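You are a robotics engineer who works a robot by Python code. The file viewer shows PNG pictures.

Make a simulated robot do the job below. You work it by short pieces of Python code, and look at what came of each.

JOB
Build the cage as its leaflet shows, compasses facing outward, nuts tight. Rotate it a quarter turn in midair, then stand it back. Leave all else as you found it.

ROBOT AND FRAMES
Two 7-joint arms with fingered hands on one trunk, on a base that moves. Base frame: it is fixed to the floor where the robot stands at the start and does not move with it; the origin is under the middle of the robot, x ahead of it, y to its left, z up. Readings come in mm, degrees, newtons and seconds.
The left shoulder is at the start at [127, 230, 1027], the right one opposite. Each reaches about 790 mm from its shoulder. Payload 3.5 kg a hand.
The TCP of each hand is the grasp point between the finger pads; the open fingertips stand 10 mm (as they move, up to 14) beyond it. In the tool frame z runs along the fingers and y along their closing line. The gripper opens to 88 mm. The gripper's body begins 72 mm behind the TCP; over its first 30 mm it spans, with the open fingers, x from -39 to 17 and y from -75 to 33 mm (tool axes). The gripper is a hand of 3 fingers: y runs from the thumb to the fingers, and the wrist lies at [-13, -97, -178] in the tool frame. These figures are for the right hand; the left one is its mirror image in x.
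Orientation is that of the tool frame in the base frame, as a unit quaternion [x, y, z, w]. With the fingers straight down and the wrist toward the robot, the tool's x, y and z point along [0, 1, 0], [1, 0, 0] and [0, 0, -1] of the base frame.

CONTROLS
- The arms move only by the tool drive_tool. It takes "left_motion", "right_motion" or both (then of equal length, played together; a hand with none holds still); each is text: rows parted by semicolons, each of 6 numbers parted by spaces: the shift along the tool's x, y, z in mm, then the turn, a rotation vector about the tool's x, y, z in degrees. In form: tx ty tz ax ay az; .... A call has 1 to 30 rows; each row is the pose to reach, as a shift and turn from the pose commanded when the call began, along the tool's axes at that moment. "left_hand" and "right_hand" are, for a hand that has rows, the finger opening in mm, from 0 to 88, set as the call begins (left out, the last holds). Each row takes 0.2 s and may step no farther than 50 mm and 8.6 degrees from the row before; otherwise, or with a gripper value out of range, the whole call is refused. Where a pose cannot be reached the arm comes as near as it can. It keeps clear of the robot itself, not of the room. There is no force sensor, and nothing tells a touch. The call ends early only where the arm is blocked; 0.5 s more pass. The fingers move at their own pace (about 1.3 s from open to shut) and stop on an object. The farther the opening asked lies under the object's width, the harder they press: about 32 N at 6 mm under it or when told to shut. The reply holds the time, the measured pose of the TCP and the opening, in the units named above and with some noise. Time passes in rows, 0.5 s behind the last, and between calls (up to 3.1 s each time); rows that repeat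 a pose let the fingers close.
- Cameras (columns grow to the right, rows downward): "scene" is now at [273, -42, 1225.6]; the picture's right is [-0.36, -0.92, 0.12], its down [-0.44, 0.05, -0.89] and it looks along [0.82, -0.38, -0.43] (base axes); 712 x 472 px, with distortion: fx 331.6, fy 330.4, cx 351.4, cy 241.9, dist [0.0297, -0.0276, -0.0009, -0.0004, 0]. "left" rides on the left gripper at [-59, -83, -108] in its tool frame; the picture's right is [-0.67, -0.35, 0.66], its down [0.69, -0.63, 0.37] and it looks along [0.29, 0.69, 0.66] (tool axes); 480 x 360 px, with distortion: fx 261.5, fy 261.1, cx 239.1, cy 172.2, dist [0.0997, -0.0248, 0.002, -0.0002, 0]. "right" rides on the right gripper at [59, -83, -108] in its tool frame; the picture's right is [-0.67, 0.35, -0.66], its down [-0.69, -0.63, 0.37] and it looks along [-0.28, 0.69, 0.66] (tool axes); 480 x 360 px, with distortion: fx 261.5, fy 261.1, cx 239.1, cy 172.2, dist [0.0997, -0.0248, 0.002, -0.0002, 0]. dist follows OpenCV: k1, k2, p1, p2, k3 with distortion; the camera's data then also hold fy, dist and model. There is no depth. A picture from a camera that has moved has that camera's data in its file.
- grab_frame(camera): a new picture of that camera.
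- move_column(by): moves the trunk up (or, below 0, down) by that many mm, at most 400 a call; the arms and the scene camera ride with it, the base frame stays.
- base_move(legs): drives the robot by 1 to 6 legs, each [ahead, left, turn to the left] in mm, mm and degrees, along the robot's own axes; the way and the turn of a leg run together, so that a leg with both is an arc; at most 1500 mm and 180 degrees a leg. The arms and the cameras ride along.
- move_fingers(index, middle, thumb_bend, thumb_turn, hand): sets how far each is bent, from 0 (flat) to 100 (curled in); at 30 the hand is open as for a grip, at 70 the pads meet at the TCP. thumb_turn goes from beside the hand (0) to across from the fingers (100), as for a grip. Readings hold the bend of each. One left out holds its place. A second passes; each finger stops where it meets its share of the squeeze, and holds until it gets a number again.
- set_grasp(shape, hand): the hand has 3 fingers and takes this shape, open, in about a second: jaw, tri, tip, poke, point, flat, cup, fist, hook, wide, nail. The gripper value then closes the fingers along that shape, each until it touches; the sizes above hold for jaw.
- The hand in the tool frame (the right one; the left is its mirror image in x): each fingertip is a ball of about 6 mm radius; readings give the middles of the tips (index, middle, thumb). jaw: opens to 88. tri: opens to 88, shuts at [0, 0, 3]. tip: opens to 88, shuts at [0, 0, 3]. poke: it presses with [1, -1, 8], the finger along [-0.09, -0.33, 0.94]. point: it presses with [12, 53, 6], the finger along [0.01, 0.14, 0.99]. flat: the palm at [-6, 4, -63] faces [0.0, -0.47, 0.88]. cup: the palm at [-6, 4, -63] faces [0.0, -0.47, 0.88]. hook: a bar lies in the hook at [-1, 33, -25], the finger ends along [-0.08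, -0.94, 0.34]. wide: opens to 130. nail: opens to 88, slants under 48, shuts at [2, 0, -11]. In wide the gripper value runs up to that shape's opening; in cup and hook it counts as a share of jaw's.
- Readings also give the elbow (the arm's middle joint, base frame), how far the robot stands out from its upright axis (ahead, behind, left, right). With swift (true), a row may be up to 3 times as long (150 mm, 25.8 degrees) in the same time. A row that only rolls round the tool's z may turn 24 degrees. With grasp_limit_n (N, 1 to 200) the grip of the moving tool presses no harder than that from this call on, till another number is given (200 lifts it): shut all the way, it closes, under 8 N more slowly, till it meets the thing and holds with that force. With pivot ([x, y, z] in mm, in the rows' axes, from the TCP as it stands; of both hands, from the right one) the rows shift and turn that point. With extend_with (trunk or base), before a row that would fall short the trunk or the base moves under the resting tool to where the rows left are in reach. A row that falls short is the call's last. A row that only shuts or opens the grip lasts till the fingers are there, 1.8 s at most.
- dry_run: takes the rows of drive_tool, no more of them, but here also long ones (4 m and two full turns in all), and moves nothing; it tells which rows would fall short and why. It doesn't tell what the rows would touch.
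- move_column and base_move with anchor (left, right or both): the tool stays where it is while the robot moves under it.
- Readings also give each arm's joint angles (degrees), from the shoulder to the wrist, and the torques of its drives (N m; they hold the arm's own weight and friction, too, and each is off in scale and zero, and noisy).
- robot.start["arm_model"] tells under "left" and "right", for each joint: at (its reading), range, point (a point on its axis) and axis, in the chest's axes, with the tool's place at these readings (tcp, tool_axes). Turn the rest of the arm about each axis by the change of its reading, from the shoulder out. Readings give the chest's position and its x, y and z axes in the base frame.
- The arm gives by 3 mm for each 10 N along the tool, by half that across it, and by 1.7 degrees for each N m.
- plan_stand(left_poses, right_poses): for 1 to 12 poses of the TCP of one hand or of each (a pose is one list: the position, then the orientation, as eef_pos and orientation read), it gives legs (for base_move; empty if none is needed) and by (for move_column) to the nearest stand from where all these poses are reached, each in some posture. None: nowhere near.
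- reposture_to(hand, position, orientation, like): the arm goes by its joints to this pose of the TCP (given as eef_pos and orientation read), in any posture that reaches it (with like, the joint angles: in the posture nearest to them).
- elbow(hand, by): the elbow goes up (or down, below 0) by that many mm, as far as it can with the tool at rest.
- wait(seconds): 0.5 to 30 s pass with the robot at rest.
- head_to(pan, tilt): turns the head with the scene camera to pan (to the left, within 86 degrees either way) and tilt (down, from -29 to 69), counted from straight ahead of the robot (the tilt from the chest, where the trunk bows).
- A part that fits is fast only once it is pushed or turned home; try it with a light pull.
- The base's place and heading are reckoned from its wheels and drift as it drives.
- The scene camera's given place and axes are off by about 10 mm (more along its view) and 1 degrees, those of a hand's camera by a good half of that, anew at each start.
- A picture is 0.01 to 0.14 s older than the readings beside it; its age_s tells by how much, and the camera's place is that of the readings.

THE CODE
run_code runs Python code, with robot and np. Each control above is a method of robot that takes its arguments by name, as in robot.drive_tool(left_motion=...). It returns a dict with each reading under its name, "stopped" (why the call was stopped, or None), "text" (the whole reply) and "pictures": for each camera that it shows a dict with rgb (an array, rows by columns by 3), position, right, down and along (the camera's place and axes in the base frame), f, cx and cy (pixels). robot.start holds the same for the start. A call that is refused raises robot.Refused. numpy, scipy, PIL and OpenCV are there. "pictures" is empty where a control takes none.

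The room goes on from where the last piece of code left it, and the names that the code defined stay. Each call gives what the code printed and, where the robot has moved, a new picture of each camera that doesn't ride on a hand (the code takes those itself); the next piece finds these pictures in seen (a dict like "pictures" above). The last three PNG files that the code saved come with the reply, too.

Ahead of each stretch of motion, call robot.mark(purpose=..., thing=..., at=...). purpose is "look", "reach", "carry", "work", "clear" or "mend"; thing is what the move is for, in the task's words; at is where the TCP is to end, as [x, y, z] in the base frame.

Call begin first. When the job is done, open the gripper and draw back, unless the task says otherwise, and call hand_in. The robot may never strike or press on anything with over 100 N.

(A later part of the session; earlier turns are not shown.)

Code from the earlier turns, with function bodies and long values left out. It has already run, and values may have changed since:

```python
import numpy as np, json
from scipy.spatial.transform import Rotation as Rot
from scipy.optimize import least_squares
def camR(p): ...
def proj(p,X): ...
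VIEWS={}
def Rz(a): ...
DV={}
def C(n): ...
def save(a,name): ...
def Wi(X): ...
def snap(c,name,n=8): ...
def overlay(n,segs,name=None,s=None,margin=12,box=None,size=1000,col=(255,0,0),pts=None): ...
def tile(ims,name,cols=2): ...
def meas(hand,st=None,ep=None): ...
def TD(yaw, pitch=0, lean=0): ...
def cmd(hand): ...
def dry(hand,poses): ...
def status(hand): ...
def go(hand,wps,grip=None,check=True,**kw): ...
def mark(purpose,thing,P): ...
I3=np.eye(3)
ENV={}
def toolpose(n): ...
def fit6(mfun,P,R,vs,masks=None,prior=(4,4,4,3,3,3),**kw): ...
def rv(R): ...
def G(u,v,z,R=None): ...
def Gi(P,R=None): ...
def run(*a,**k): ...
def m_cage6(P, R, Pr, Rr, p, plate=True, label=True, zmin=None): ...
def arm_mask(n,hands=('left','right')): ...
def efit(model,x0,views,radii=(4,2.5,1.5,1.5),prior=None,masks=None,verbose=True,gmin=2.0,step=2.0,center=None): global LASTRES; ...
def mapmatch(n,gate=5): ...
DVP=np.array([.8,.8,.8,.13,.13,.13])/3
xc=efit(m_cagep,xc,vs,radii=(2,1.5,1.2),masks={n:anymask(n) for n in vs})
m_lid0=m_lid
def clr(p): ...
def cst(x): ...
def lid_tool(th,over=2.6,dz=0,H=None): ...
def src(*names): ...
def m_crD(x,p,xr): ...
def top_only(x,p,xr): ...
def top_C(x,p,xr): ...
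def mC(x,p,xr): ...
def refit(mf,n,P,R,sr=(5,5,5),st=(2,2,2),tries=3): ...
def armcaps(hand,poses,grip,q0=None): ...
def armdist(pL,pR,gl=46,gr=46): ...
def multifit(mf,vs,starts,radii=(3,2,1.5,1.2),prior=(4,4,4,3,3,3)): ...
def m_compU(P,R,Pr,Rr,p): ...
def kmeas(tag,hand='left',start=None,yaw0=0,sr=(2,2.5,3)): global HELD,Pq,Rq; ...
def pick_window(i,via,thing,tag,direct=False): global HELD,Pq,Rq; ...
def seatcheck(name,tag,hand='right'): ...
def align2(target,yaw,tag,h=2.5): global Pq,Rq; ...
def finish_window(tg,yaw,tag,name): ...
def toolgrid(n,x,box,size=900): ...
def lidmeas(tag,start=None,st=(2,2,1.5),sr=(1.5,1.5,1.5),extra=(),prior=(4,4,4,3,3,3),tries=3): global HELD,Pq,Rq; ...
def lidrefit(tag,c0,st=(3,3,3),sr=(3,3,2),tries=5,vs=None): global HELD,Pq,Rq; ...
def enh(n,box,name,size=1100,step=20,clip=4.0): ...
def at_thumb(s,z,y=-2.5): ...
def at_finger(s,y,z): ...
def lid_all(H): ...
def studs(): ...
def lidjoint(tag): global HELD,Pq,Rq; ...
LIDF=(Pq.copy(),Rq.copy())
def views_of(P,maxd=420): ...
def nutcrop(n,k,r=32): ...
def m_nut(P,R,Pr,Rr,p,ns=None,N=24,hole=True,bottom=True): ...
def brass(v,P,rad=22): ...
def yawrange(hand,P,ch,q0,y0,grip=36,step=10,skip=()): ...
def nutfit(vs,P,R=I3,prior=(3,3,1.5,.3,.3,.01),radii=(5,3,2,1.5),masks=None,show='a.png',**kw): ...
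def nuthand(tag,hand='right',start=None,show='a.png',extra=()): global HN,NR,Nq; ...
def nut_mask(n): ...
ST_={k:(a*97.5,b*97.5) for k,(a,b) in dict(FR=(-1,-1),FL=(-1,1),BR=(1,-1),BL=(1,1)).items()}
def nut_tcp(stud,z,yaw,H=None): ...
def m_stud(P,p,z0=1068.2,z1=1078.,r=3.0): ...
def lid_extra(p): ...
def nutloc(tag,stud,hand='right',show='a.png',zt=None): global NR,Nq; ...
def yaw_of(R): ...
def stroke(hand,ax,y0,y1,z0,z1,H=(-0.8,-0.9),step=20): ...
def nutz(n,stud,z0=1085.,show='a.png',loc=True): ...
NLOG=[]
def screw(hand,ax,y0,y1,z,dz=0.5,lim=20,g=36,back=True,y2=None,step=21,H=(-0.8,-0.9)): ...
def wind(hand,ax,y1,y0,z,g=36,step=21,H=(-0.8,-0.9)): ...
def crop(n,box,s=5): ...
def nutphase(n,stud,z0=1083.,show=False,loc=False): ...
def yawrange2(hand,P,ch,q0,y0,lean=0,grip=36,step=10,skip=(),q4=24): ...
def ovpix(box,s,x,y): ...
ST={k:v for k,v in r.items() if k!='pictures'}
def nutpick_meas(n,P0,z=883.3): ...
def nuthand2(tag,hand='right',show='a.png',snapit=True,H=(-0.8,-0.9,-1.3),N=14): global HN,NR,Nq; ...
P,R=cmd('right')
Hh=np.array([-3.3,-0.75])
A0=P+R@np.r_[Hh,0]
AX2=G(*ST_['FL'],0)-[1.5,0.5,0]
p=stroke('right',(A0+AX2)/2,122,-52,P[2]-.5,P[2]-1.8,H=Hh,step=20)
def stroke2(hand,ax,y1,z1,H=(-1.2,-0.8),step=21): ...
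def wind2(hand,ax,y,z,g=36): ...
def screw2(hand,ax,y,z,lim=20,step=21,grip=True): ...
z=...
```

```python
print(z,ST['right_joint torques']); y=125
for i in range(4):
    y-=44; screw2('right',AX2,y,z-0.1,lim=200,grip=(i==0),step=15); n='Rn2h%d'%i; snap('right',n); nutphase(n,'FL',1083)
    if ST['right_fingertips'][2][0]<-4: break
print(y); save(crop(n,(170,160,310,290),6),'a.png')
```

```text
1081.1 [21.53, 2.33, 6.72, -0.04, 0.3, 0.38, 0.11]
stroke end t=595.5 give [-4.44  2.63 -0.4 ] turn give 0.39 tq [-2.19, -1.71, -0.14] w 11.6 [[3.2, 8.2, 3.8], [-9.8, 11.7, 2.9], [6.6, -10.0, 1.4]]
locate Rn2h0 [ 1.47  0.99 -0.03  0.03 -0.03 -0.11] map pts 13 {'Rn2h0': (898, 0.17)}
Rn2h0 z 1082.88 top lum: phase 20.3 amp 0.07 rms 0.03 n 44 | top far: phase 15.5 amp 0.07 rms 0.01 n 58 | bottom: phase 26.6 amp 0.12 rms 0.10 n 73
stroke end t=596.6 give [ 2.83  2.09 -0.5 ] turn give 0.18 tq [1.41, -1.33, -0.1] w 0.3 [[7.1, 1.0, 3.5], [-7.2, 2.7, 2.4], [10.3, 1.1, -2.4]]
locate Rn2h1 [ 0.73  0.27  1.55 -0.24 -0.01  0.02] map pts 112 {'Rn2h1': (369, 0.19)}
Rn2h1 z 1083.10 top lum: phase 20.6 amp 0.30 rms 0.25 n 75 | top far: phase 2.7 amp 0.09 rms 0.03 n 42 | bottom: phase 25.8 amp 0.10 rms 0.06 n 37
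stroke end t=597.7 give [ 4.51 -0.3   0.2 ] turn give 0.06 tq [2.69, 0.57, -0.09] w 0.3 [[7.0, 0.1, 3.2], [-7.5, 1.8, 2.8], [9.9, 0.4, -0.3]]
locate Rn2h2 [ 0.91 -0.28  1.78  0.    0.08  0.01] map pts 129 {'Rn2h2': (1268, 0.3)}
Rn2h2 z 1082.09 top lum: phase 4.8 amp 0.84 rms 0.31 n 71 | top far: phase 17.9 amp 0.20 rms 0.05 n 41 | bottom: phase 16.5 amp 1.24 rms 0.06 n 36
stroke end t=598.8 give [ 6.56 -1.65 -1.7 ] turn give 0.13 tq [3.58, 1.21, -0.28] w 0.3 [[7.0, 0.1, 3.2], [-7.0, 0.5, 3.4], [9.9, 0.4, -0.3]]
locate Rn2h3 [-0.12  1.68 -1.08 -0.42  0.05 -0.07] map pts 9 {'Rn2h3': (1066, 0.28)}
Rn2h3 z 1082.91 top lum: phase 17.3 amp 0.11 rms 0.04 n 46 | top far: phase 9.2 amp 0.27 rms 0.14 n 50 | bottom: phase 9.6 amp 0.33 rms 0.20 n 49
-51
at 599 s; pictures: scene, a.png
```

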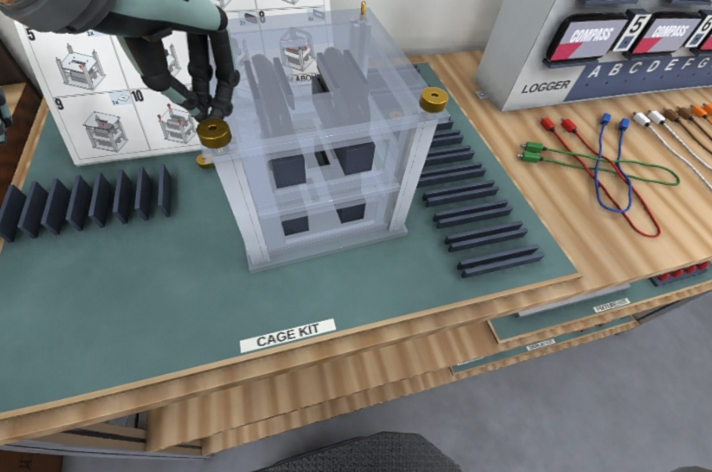

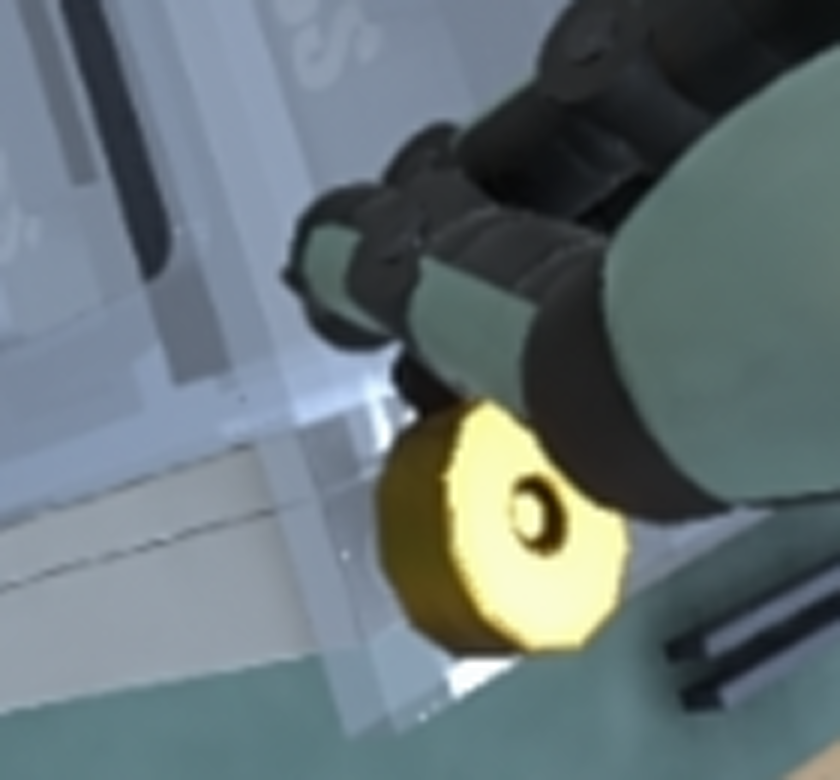

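```python
snap('scene','Sn2h'); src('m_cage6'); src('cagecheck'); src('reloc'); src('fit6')
tile([crop('Sn2d',(150,0,480,300),2.6),crop('Sn2h',(150,0,480,300),2.6)],'a.png',2); status('right'); print(ST['right_joint torques'])
```

```text
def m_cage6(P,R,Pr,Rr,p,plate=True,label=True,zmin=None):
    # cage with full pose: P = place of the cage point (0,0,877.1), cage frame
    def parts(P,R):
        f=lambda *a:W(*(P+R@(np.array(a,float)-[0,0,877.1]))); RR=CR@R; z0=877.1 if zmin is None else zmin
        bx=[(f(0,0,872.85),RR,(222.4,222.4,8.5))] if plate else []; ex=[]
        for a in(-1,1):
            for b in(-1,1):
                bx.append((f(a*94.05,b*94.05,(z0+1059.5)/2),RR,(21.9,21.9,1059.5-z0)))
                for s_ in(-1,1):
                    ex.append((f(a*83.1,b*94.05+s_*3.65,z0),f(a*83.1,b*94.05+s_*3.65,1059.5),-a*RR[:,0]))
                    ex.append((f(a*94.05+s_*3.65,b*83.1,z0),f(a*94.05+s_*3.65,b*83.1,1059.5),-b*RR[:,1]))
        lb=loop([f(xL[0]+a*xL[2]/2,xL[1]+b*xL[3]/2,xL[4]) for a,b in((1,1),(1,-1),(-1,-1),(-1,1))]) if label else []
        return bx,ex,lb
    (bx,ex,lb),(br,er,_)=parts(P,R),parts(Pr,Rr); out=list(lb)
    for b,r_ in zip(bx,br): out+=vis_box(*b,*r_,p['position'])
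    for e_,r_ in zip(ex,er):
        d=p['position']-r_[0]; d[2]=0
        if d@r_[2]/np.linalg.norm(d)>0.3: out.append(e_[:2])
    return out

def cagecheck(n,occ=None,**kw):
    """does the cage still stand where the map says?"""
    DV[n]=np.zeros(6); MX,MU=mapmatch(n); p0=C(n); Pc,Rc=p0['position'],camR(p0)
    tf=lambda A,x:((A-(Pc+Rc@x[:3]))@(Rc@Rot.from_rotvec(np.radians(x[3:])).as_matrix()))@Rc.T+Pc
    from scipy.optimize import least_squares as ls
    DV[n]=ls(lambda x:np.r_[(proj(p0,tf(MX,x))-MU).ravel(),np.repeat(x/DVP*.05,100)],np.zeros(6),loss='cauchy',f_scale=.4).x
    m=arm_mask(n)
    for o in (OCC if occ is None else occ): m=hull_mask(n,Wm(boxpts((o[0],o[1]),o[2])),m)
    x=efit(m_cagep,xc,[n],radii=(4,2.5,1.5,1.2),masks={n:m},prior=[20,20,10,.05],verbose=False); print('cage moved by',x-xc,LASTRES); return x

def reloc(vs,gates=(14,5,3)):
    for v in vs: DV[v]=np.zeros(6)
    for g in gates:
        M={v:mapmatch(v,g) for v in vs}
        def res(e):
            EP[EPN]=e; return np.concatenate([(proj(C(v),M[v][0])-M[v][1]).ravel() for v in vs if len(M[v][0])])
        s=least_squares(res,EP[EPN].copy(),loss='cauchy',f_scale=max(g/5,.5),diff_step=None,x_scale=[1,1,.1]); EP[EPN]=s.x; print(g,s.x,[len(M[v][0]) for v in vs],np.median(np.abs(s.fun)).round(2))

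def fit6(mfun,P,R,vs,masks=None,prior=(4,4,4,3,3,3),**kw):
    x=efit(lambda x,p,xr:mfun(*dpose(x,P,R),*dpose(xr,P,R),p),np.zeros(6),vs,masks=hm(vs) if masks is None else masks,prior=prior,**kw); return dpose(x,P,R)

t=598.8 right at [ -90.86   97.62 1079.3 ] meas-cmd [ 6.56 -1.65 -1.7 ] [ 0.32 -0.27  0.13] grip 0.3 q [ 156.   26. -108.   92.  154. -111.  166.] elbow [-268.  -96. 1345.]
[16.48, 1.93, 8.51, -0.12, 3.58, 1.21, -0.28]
at 599 s; pictures: a.png
```

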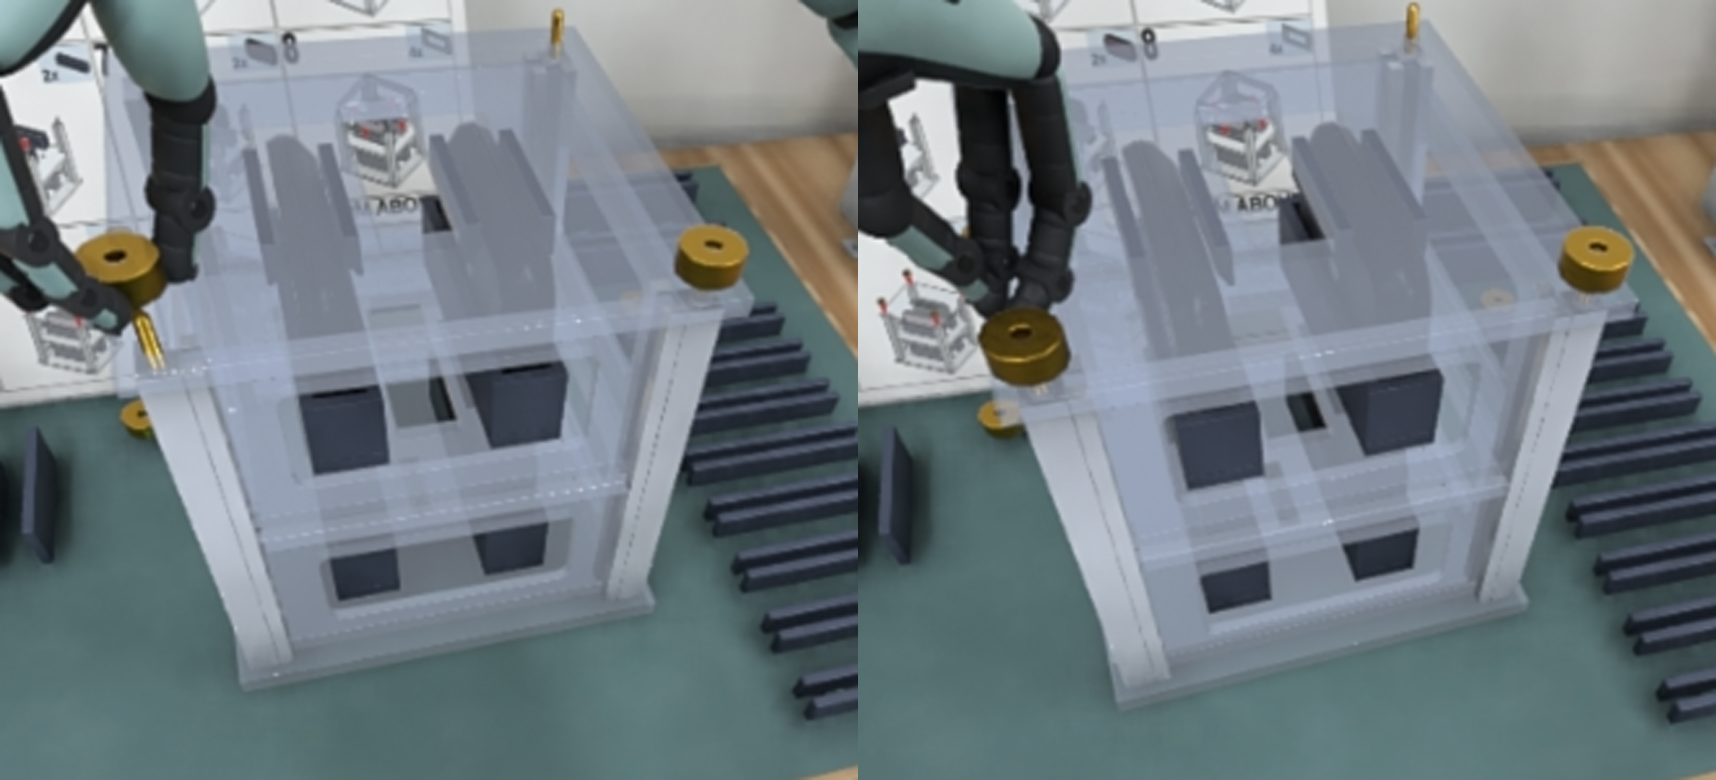

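```python
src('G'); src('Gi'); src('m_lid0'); print(LIDF, G(0,0,877.1,I3))
LREL=(Gi(LIDF[0]),G(0,0,877.1,I3)[1].T@LIDF[1]); print(LREL)
def maploc(n):
    DV[n]=np.zeros(6); MX,MU=mapmatch(n); p0=C(n); Pc,Rc=p0['position'],camR(p0)
    tf=lambda A,x:((A-(Pc+Rc@x[:3]))@(Rc@Rot.from_rotvec(np.radians(x[3:])).as_matrix()))@Rc.T+Pc
    DV[n]=least_squares(lambda x:np.r_[(proj(p0,tf(MX,x))-MU).ravel(),np.repeat(x/DVP*.05,100)],np.zeros(6),loss='cauchy',f_scale=.4).x; print('maploc',n,DV[n],len(MX))
def m_full(P,R,Pr,Rr,p,nuts=('FR','FL')):
    f=lambda P,R,a:P+R@(np.array(a,float)-[0,0,877.1])
    S=m_cage6(P,R,Pr,Rr,p,label=False)+m_lid0(f(P,R,LREL[0]),R@LREL[1],f(Pr,Rr,LREL[0]),Rr@LREL[1],p)
    for s in nuts: S=S+m_nut(f(P,R,(*ST_[s],1081.8)),R,f(Pr,Rr,(*ST_[s],1081.8)),Rr,p,N=12,hole=False)
    return S
def cagefit(vs,starts,prior=(10,10,3,2,2,5),show='a.png',nuts=('FR','FL'),radii=(6,4,2.5,1.5,1.2)):
    res=[]; mf=lambda *a:m_full(*a,nuts=nuts); ms={v:arm_mask(v) for v in vs}
    for P,R in starts:
        a,b=fit6(mf,P,R,vs,ms,prior=prior,radii=radii,verbose=False); sc=sum(k/(1+2*r) for k,r in LASTRES.values()); res.append((sc,a,b,dict(LASTRES)))
    res.sort(key=lambda t:-t[0])
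    for sc,a,b,l in res[:3]: print(round(sc),a,rv(b),l)
    _,a,b,_=res[0]
    if show: tile([overlay(v,mf(a,b,a,b,C(v)),size=1500//len(vs) if len(vs)>1 else 1100) for v in vs],show,len(vs))
    return a,b
maploc('Sn2h'); P0,R0=G(0,0,877.1,I3)
CG=cagefit(['Sn2h'],[(P0+[du,dv,0],Rz(a)@R0) for du,dv,a in((0,-6,4),(-3,-8,5),(0,-4,3),(-5,-3,4),(2,-10,5),(-4,-6,3))])
```

```text
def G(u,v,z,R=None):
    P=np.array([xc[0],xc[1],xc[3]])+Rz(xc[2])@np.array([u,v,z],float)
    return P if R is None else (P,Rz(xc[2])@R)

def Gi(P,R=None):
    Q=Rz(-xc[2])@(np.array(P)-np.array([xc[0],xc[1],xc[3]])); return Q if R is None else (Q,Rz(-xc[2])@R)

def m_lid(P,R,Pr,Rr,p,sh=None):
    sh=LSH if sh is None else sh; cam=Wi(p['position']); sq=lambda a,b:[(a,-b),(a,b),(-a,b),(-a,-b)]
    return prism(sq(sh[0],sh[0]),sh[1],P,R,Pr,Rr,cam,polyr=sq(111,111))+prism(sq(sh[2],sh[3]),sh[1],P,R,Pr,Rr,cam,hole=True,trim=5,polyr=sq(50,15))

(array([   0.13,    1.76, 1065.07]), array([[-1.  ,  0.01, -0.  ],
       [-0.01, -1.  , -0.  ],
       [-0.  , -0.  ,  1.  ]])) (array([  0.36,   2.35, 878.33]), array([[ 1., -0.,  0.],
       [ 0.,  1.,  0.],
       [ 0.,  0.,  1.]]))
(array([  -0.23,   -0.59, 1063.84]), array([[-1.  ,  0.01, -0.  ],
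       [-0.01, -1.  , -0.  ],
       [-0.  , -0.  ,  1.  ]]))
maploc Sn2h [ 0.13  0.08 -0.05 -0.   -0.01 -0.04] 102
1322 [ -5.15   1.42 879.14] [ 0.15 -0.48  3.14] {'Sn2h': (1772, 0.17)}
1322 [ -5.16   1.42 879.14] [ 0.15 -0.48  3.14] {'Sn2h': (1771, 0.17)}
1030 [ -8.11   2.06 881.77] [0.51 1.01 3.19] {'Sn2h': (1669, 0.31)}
at 599 s; pictures: a.png
```

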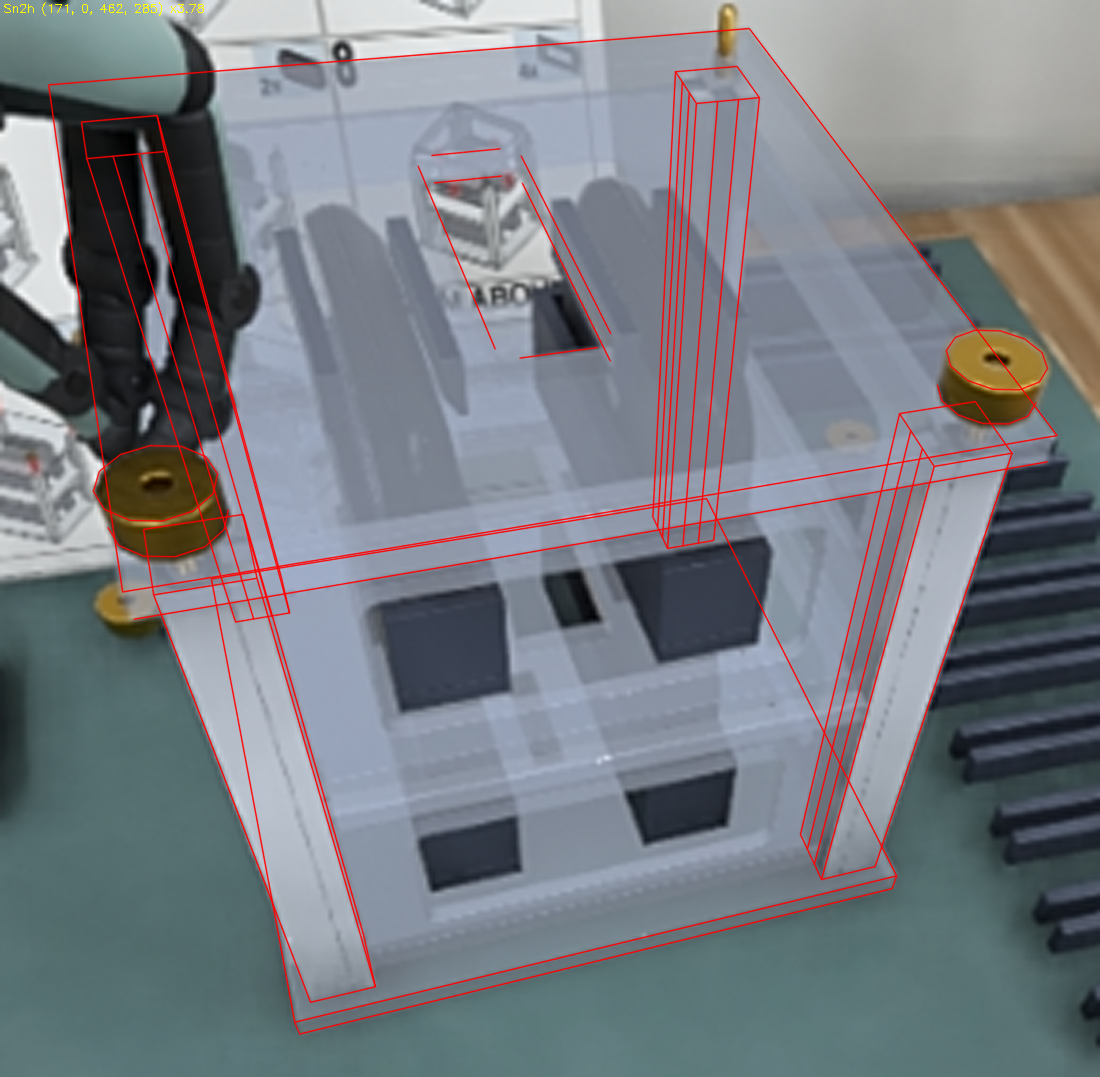

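```python
P,R=cmd('right'); P1=P+[11,2,0]; P2=np.array([-98,96,1108.]); mark('mend','nut',P2)
go('right',[(P1,R,3,2),(P1+[0,0,24],R,12,8)],check=False,quiet=True)
R2=TD(20); go('right',[(P2,R2)],grip=36,check=True,w=8)
snap('scene','Sn2i'); snap('right','Rn2i'); maploc('Sn2i')
CG=cagefit(['Sn2i'],[(CG[0]+[du,dv,-.8],Rz(3.1+a)) for du,dv,a in((0,0,0),(1,0,-.5),(-1,1,.5))]); save(C('Rn2i')['rgb'],'b.png')
```

```text
dry right 12 every row is in reach
t=603.6 right at [ -98.14   95.66 1108.5 ] meas-cmd [-0.14 -0.34  0.5 ] [ 0.25 -0.05  0.04] grip 35.8 q [128.  48. -73. 112. 117. -97. 105.] elbow [-196. -240. 1267.]
maploc Sn2i [ 0.18  0.06 -0.08 -0.   -0.02 -0.02] 125
1354 [ -5.29   1.45 878.2 ] [0.13 0.11 3.15] {'Sn2i': (1815, 0.17)}
1354 [ -5.27   1.45 878.19] [0.13 0.1  3.15] {'Sn2i': (1815, 0.17)}
1353 [ -5.28   1.45 878.2 ] [0.13 0.1  3.15] {'Sn2i': (1813, 0.17)}
at 604 s; pictures: scene, a.png, b.png
```

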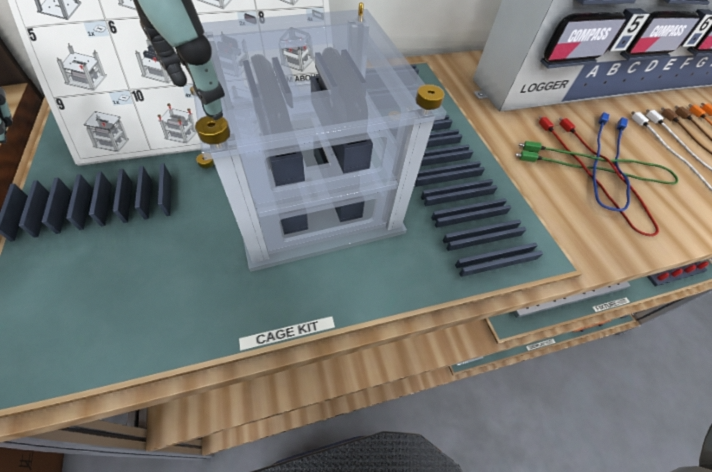

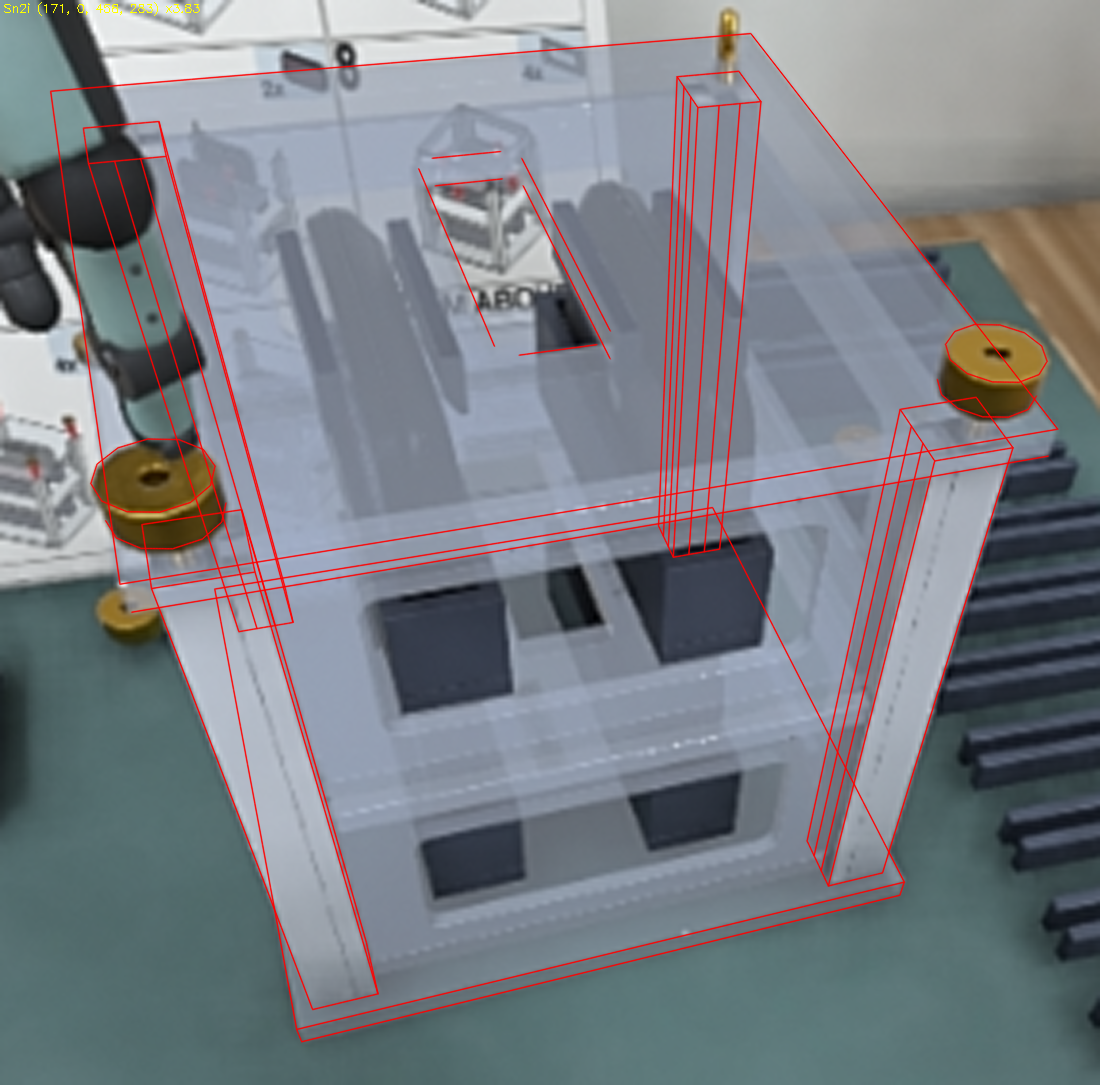

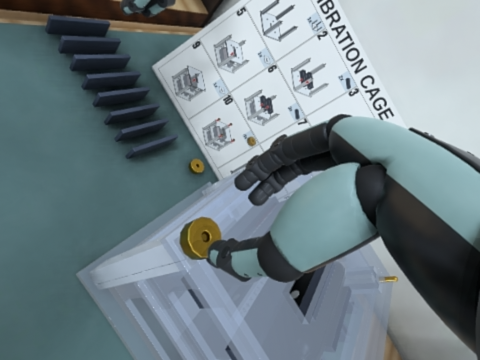

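```python
maploc('Sn2d'); B=cagefit(['Sn2d'],[G(0,0,877.1,I3)],nuts=('FR',),show=None,radii=(3,2,1.5,1.2))
XC0=xc.copy() if hasattr(xc,'copy') else list(xc)
def set_xc(new):
    global xc,LIDF
    old=np.array(xc,float); rel={k:(Gi(v[0]),Rz(-old[2])@v[1],v[2]) for k,v in ENV.items() if k.startswith(('post','stud','nut','cr','k','w','deck','lid','base')) and k not in('wall',)}
    xc=np.array(new,float)
    for k,v in rel.items(): ENV[k]=(G(*v[0]),Rz(xc[2])@v[1],v[2])
    LIDF=(G(*LREL[0]),Rz(xc[2])@LREL[1]); print('xc',xc,list(rel))
top=lambda c:c[0]+c[1]@[0,0,150]
d=top(CG)-top(B); dy=rv(CG[1])[2]-rv(B[1])[2]; print(d,dy)
set_xc([XC0[0]+d[0],XC0[1]+d[1],XC0[2]+dy,XC0[3]])
im=nutz('Rn2i','FL',1083.2,show=None); nutphase('Rn2i','FL',1083.2); print(toolpose('Rn2i')[0],cmd('right')[0],G(*ST_['FL'],0))
p=C('Rn2i'); tile([overlay('Rn2i',m_full(*G(0,0,877.1,I3),*G(0,0,877.1,I3),p),size=900),im],'a.png',2)
```

```text
maploc Sn2d [ 0.25  0.05 -0.06  0.   -0.01 -0.04] 93
1323 [  0.36   2.39 878.51] [0.15 0.06 0.  ] {'Sn2d': (1799, 0.18)}
[-5.52 -0.89 -0.31] 3.1510409655368594
xc [-5.15  1.46  3.28  1.23] ['postFL', 'studFL', 'postFR', 'studFR', 'postBL', 'studBL', 'postBR', 'studBR', 'base', 'cr1', 'cr2', 'k1', 'k2', 'wB', 'wL', 'wF', 'wR', 'deck', 'cr3', 'cr4', 'k3', 'k4', 'wB2', 'wL2', 'wR2', 'wF2', 'lid', 'nutFR']
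locate Rn2i [ 1.21 -0.16  0.72 -0.15  0.13  0.07] map pts 174 {'Rn2i': (996, 0.17)}
Rn2i nut top [  -0.22   -0.26 1081.93] z 1083.16 {'Rn2i': (76, 0.22)}
Rn2i z 1083.28 top lum: phase 7.5 amp 0.16 rms 0.03 n 94 | top far: phase 6.7 amp 0.06 rms 0.01 n 74 | bottom: phase 6.5 amp 0.18 rms 0.02 n 96
[ -97.11   94.83 1109.45] [ -98.   96. 1108.] [-108.07   93.23    1.23]
at 604 s; pictures: a.png
```

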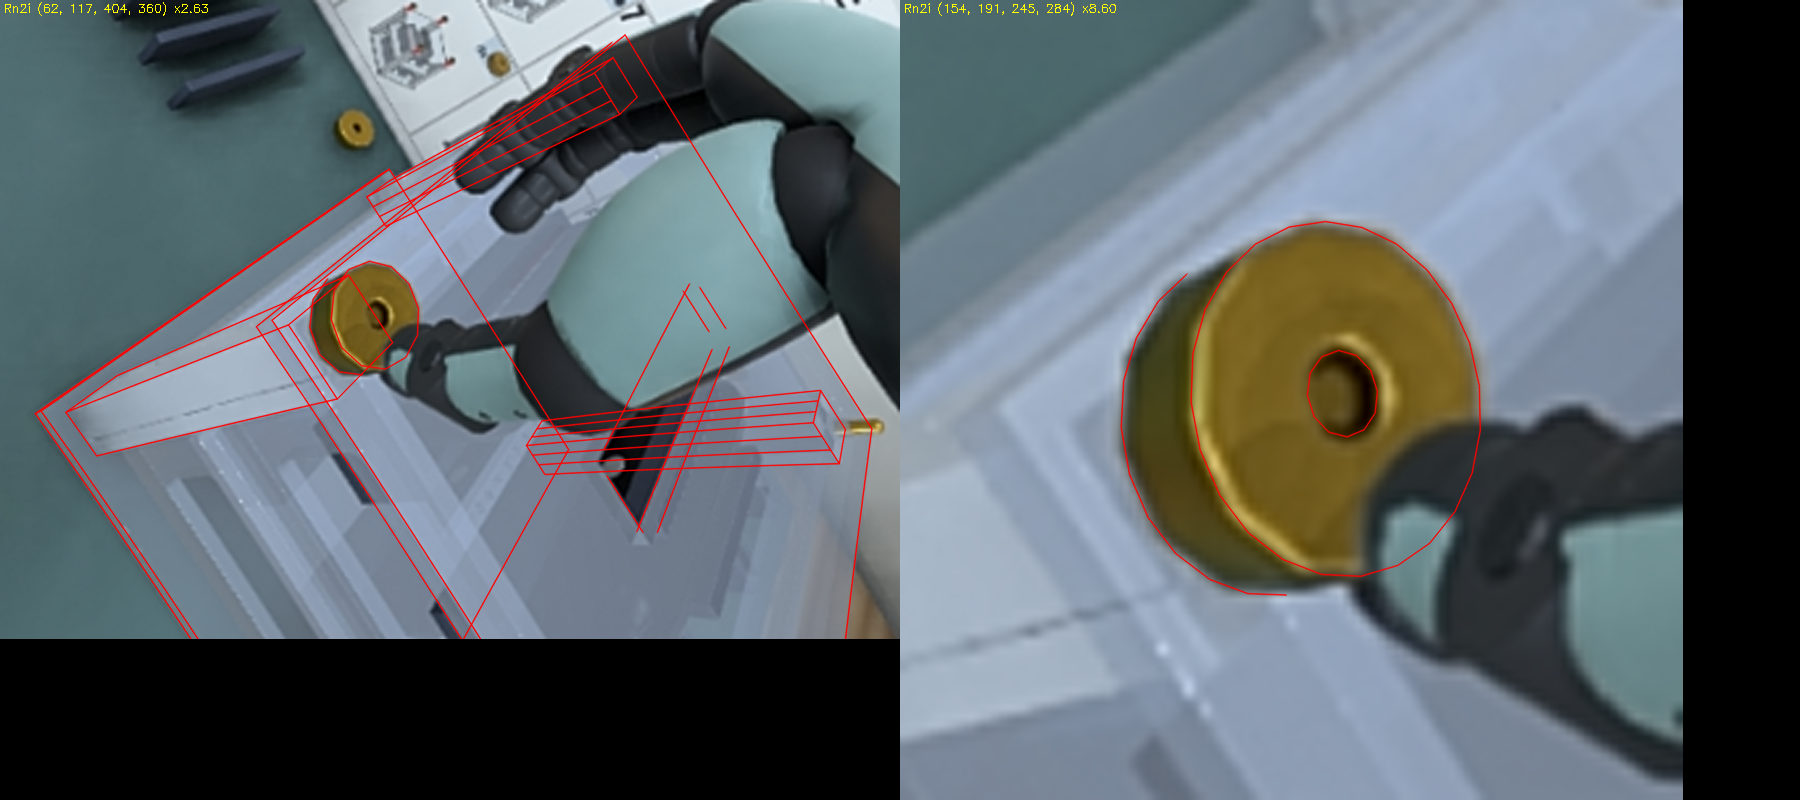

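```python
def nut_in_tool(n,stud,z0,xcs=None):
    Pt,Rt=toolpose(n); Pn=Pt+Rt@[-1,-1,-1]
    a,b=fit6(m_nut,Pn,I3,[n],{n:nut_mask(n)},radii=(6,4,2.5,1.5),prior=(4,4,4,.3,.3,.01),verbose=False)
    c=Wi(C(n)['position']); az=c+(a-c)*(z0-c[2])/(a[2]-c[2])
    return Rt.T@(a-Pt),Rt.T@(az-Pt),LASTRES[n]
for n,zz in(('Rn1h',1086.3),('Rn1i',1085.8),('Rn1j0',1085.2),('Rn1j2',1084.2),('Rn1k1',1083.3),('Rn1k2',1083.1),('Rn1m',1083.1),('Rn2f',1086.5),('Rn2g0',1086),('Rn2g2',1085.1),('Rn2g4',1084.1),('Rn2g5',1083.6),('Rn2g6',1083.2)):
    print(n,*nut_in_tool(n,None,zz),VIEWS[n]['st']['right_fingertips'])
tile([crop(n,(170,160,310,290),4) for n in('Rn1m','Rn1n','Rn2g5','Rn2g6','Rn2h0','Rn2h1')],'a.png',3)
```

```text
Rn1h [-1.7  -1.99 -0.93] [-2.19 -1.31 -0.1 ] (81, 0.21) [[6.9, 24.5, 1.9], [-8.0, 24.3, 2.8], [0.6, -25.1, 2.3]]
Rn1i [-0.44 -2.12 -1.42] [-1.08 -1.2  -0.3 ] (83, 0.21) [[7.2, 24.0, 2.9], [-6.8, 24.1, 4.0], [-0.2, -24.8, 1.7]]
Rn1j0 [-1.01 -1.25 -0.78] [-1.18 -1.01 -0.49] (86, 0.27) [[9.1, 23.7, 2.5], [-7.3, 23.9, 3.1], [-0.1, -25.1, 2.9]]
Rn1j2 [-0.92 -1.58  0.05] [-1.13 -1.28  0.42] (87, 0.26) [[6.3, 24.6, 2.7], [-7.4, 23.8, 3.5], [-0.2, -25.3, 2.1]]
Rn1k1 [-1.81 -1.68 -0.36] [-2.03 -1.37  0.01] (86, 0.23) [[7.7, 23.3, 2.9], [-6.4, 23.4, 2.4], [-0.6, -24.9, 2.9]]
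Rn1k2 [-0.66 -1.5  -2.18] [-1.03 -0.97 -1.54] (86, 0.27) [[7.0, 23.8, 3.0], [-6.9, 23.3, 3.3], [0.2, -25.8, 1.4]]
Rn1m [ 0.81 -1.9  -0.43] [ 0.25 -1.09  0.57] (82, 0.18) [[6.6, 23.8, 4.1], [-6.6, 24.7, 2.9], [-0.1, -25.0, 2.9]]
Rn2f [-1.07 -2.44 -1.66] [-1.91 -1.26 -0.21] (82, 0.16) [[7.2, 23.6, 3.6], [-6.9, 24.2, 3.4], [0.0, -24.9, 1.9]]
Rn2g0 [-0.94 -3.37 -2.11] [-0.95 -3.37 -2.1 ] (75, 0.2) [[6.6, 24.3, 4.1], [-7.9, 24.6, 4.0], [0.5, -25.5, 3.4]]
Rn2g2 [-2.11 -2.39 -1.57] [-2.53 -1.81 -0.85] (73, 0.22) [[6.9, 24.5, 3.0], [-6.9, 22.9, 2.4], [0.5, -24.8, 3.3]]
Rn2g4 [-1.16 -3.67 -1.24] [-1.77 -2.83 -0.19] (79, 0.26) [[8.3, 24.6, 2.7], [-7.3, 23.2, 2.9], [-0.3, -24.7, 1.8]]
Rn2g5 [-2.31 -2.21 -1.57] [-2.59 -1.83 -1.1 ] (81, 0.23) [[6.5, 24.1, 2.7], [-7.3, 24.0, 3.1], [0.3, -24.8, 1.9]]
Rn2g6 [-1.68 -3.73 -1.36] [-2.48 -2.64  0.01] (74, 0.18) [[7.0, 24.2, 3.8], [-6.2, 24.6, 4.0], [1.2, -24.9, 2.2]]
at 604 s; pictures: a.png
```

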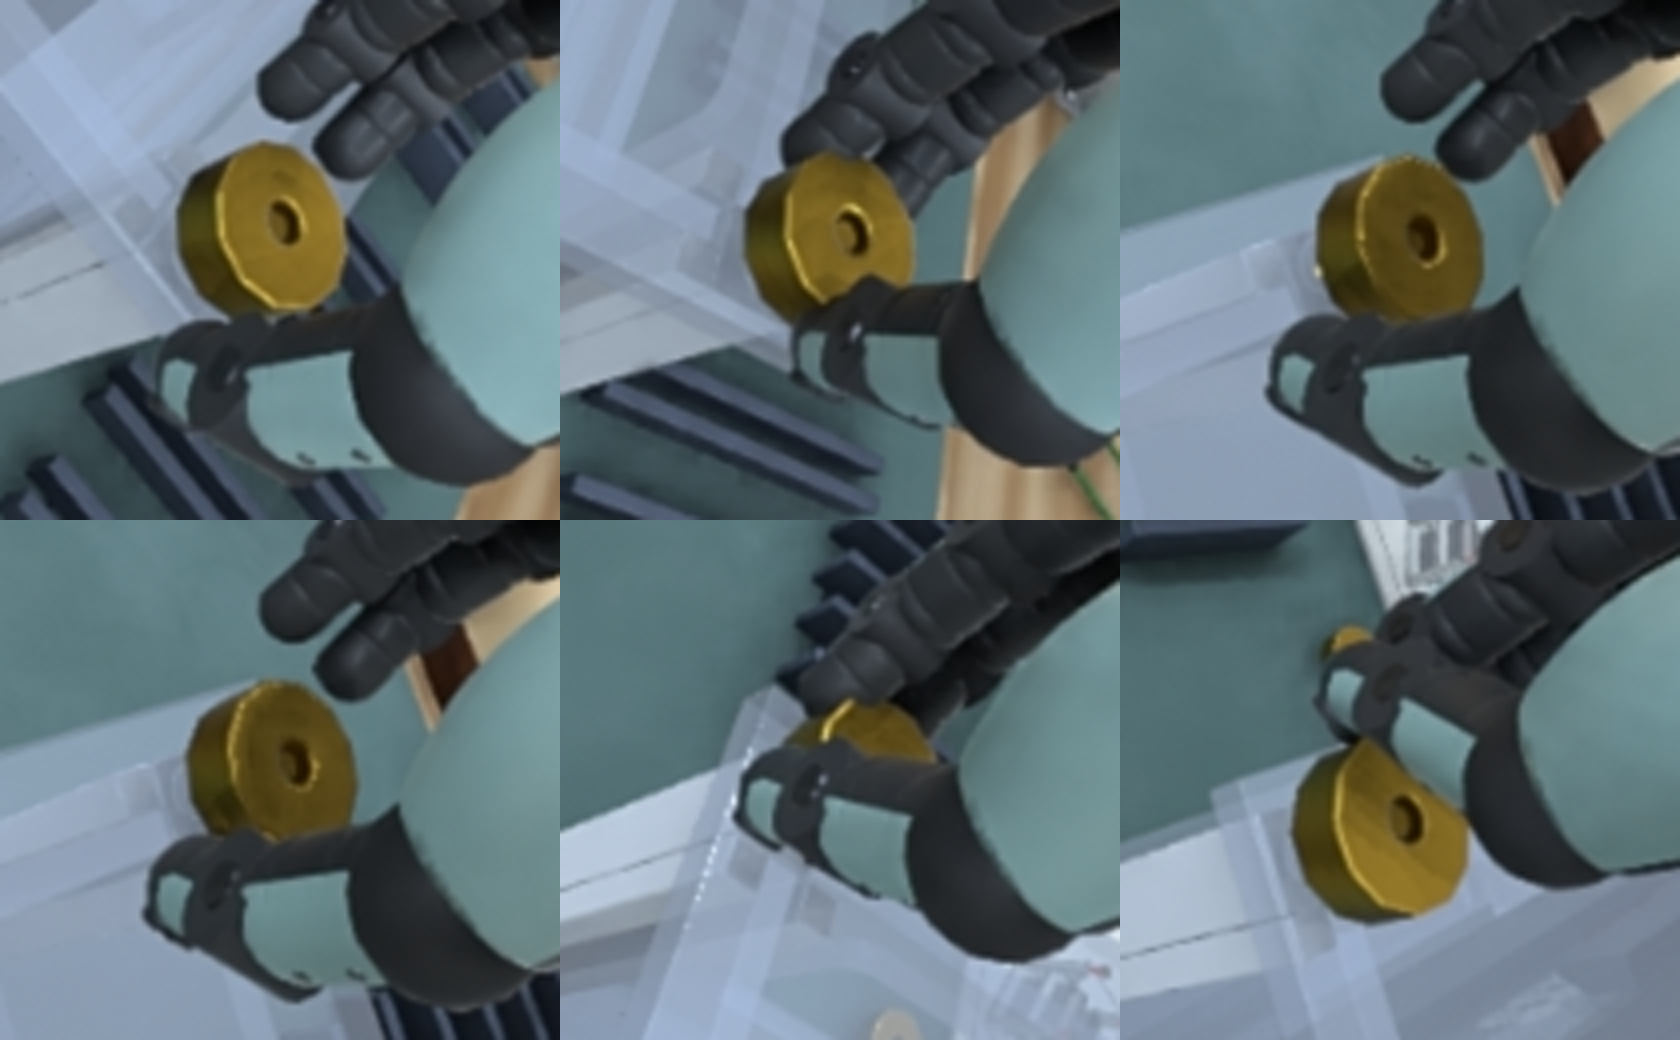

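```python
AX2=G(*ST_['FL'],0)-np.r_[(toolpose('Rn2i')[0]-cmd('right')[0])[:2]*.7,0]; print(AX2); z=1080.8
R=TD(75); Pn=np.r_[AX2[:2],z]-R@[-0.8,-1.2,0]; mark('mend','nut',Pn)
go('right',[(Pn+[0,0,20],R,30,6),(Pn,R,8)],w=8)
snap('right','Rn2j'); nutz('Rn2j','FL',1083.1); nutphase('Rn2j','FL',1083.1); print(nut_in_tool('Rn2j',None,1083.1),ST['right_fingertips'])
```

```text
[-108.69   94.05    1.23]
dry right 14 every row is in reach
t=606.7 right at [-109.08   95.15 1082.  ] meas-cmd [ 0.07 -0.27  1.2 ] [-0.25 -0.07  0.08] grip 35.8 q [104.  48. -52. 108. 124. -87.  38.] elbow [-165. -269. 1160.]
locate Rn2j [ 1.54  0.39  0.66 -0.04  0.08 -0.11] map pts 10 {'Rn2j': (1008, 0.16)}
Rn2j nut top [  -0.58   -0.22 1082.26] z 1083.49 {'Rn2j': (87, 0.22)}
Rn2j z 1084.12 top lum: phase 7.0 amp 0.14 rms 0.03 n 91 | top far: phase 7.7 amp 0.11 rms 0.02 n 112 | bottom: phase 8.6 amp 0.18 rms 0.03 n 74
(array([-0.43, -3.24, -1.15]), array([-1.22, -2.14,  0.23]), (85, 0.23)) [[7.3, 24.4, 3.7], [-7.2, 22.9, 2.5], [0.0, -25.1, 2.2]]
at 607 s; pictures: scene, a.png
```

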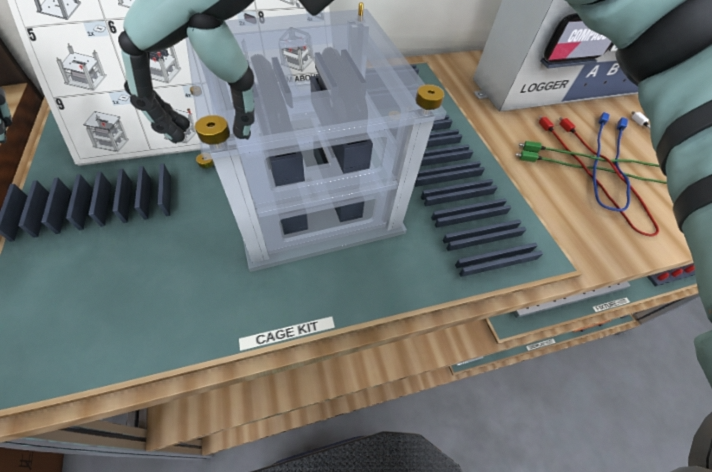

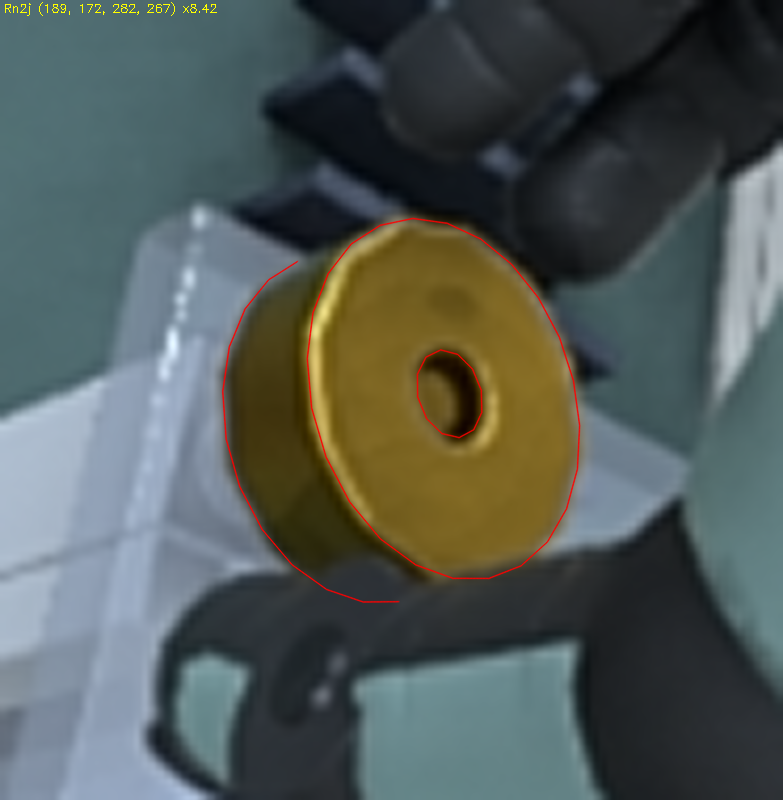

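```python
AX2=AX2+TD(75)@np.array([0,-0.8,0]); y=75
for i in range(3):
    y-=40; screw2('right',AX2,y,z-0.2,lim=20,grip=(i==0),step=20); n='Rn2k%d'%i; snap('right',n); nutphase(n,'FL',1083)
    if abs(ST['right_fingertips'][2][0])>4 or ST['right_gripper_width']<11: break
print(y); save(crop(n,(170,160,310,290),6),'a.png')
```

```text
stroke end t=608.7 give [0.14 2.01 1.  ] turn give 0.22 tq [-0.11, -0.99, 0.0] w 12.0 [[9.1, 6.5, 2.5], [-6.6, 13.3, 4.0], [-3.3, -17.0, 1.6]]
locate Rn2k0 [ 0.42 -0.36  0.41 -0.01 -0.01 -0.1 ] map pts 116 {'Rn2k0': (787, 0.17)}
Rn2k0 z 1083.78 top lum: phase 19.3 amp 0.16 rms 0.01 n 60 | top far: phase 21.3 amp 0.08 rms 0.03 n 90 | bottom: phase 20.3 amp 0.13 rms 0.04 n 67
stroke end t=609.7 give [ 0.36  1.88 -0.8 ] turn give 0.66 tq [0.69, -1.34, 0.04] w 11.1 [[6.9, 5.9, 2.7], [-8.5, 14.4, 3.4], [-5.0, -15.6, 2.3]]
locate Rn2k1 [ 0.23 -0.96 -0.15  0.01 -0.05 -0.05] map pts 119 {'Rn2k1': (1659, 0.2)}
Rn2k1 z 1083.94 top lum: phase 24.4 amp 0.15 rms 0.04 n 62 | top far: phase 21.5 amp 0.08 rms 0.02 n 92 | bottom: phase 23.8 amp 0.20 rms 0.04 n 72
-5
at 610 s; pictures: scene, a.png
```

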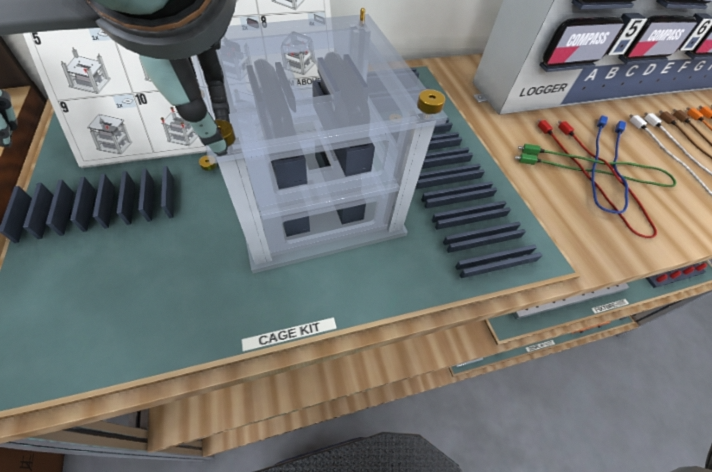

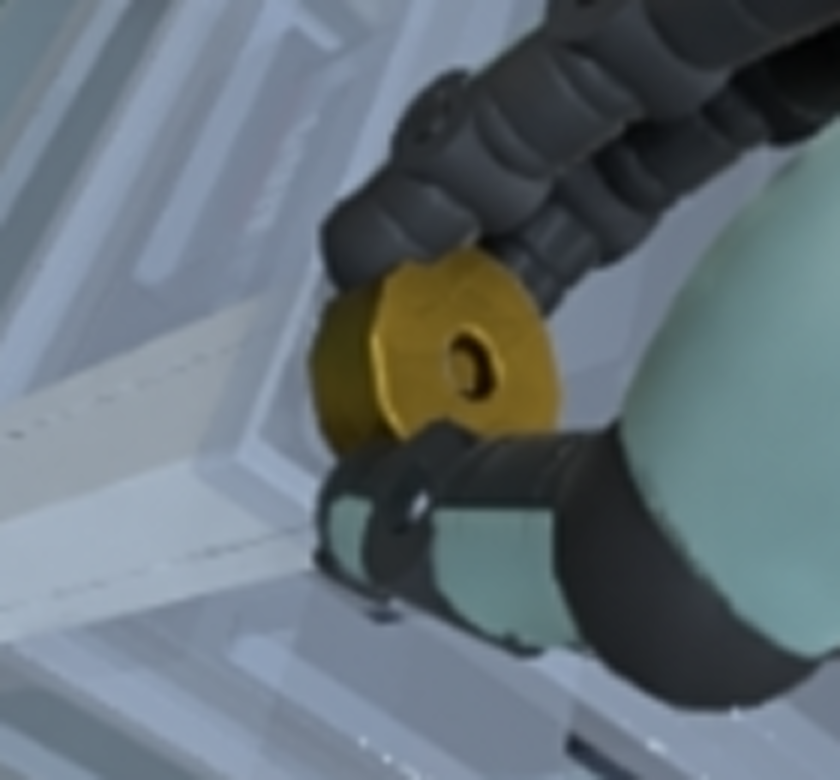

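```python
y-=14; screw2('right',AX2,y,z-0.2,lim=20,grip=False,step=7); n='Rn2k2'; snap('right',n); nutphase(n,'FL',1083); print(ST['right_joint torques'])
tile([crop(n,(170,160,310,290),4) for n in('Rn2k0','Rn2k1','Rn2k2')],'a.png',3)
```

```text
stroke end t=610.6 give [ 2.48  2.56 -1.  ] turn give -0.02 tq [2.05, -1.07, -0.28] w 4.6 [[2.2, -0.2, 2.0], [-6.7, 4.2, 1.8], [6.9, -1.1, -1.9]]
locate Rn2k2 [ 1.03  1.12  1.96  0.01  0.09 -0.22] map pts 63 {'Rn2k2': (1085, 0.32)}
Rn2k2 z 1082.44 top lum: phase 27.4 amp 0.70 rms 0.10 n 58 | top far: phase 6.6 amp 0.17 rms 0.18 n 61 | bottom: phase 28.9 amp 0.63 rms 0.07 n 56
[15.75, 3.36, 5.02, 0.05, 2.05, -1.07, -0.28]
at 611 s; pictures: scene, a.png
```

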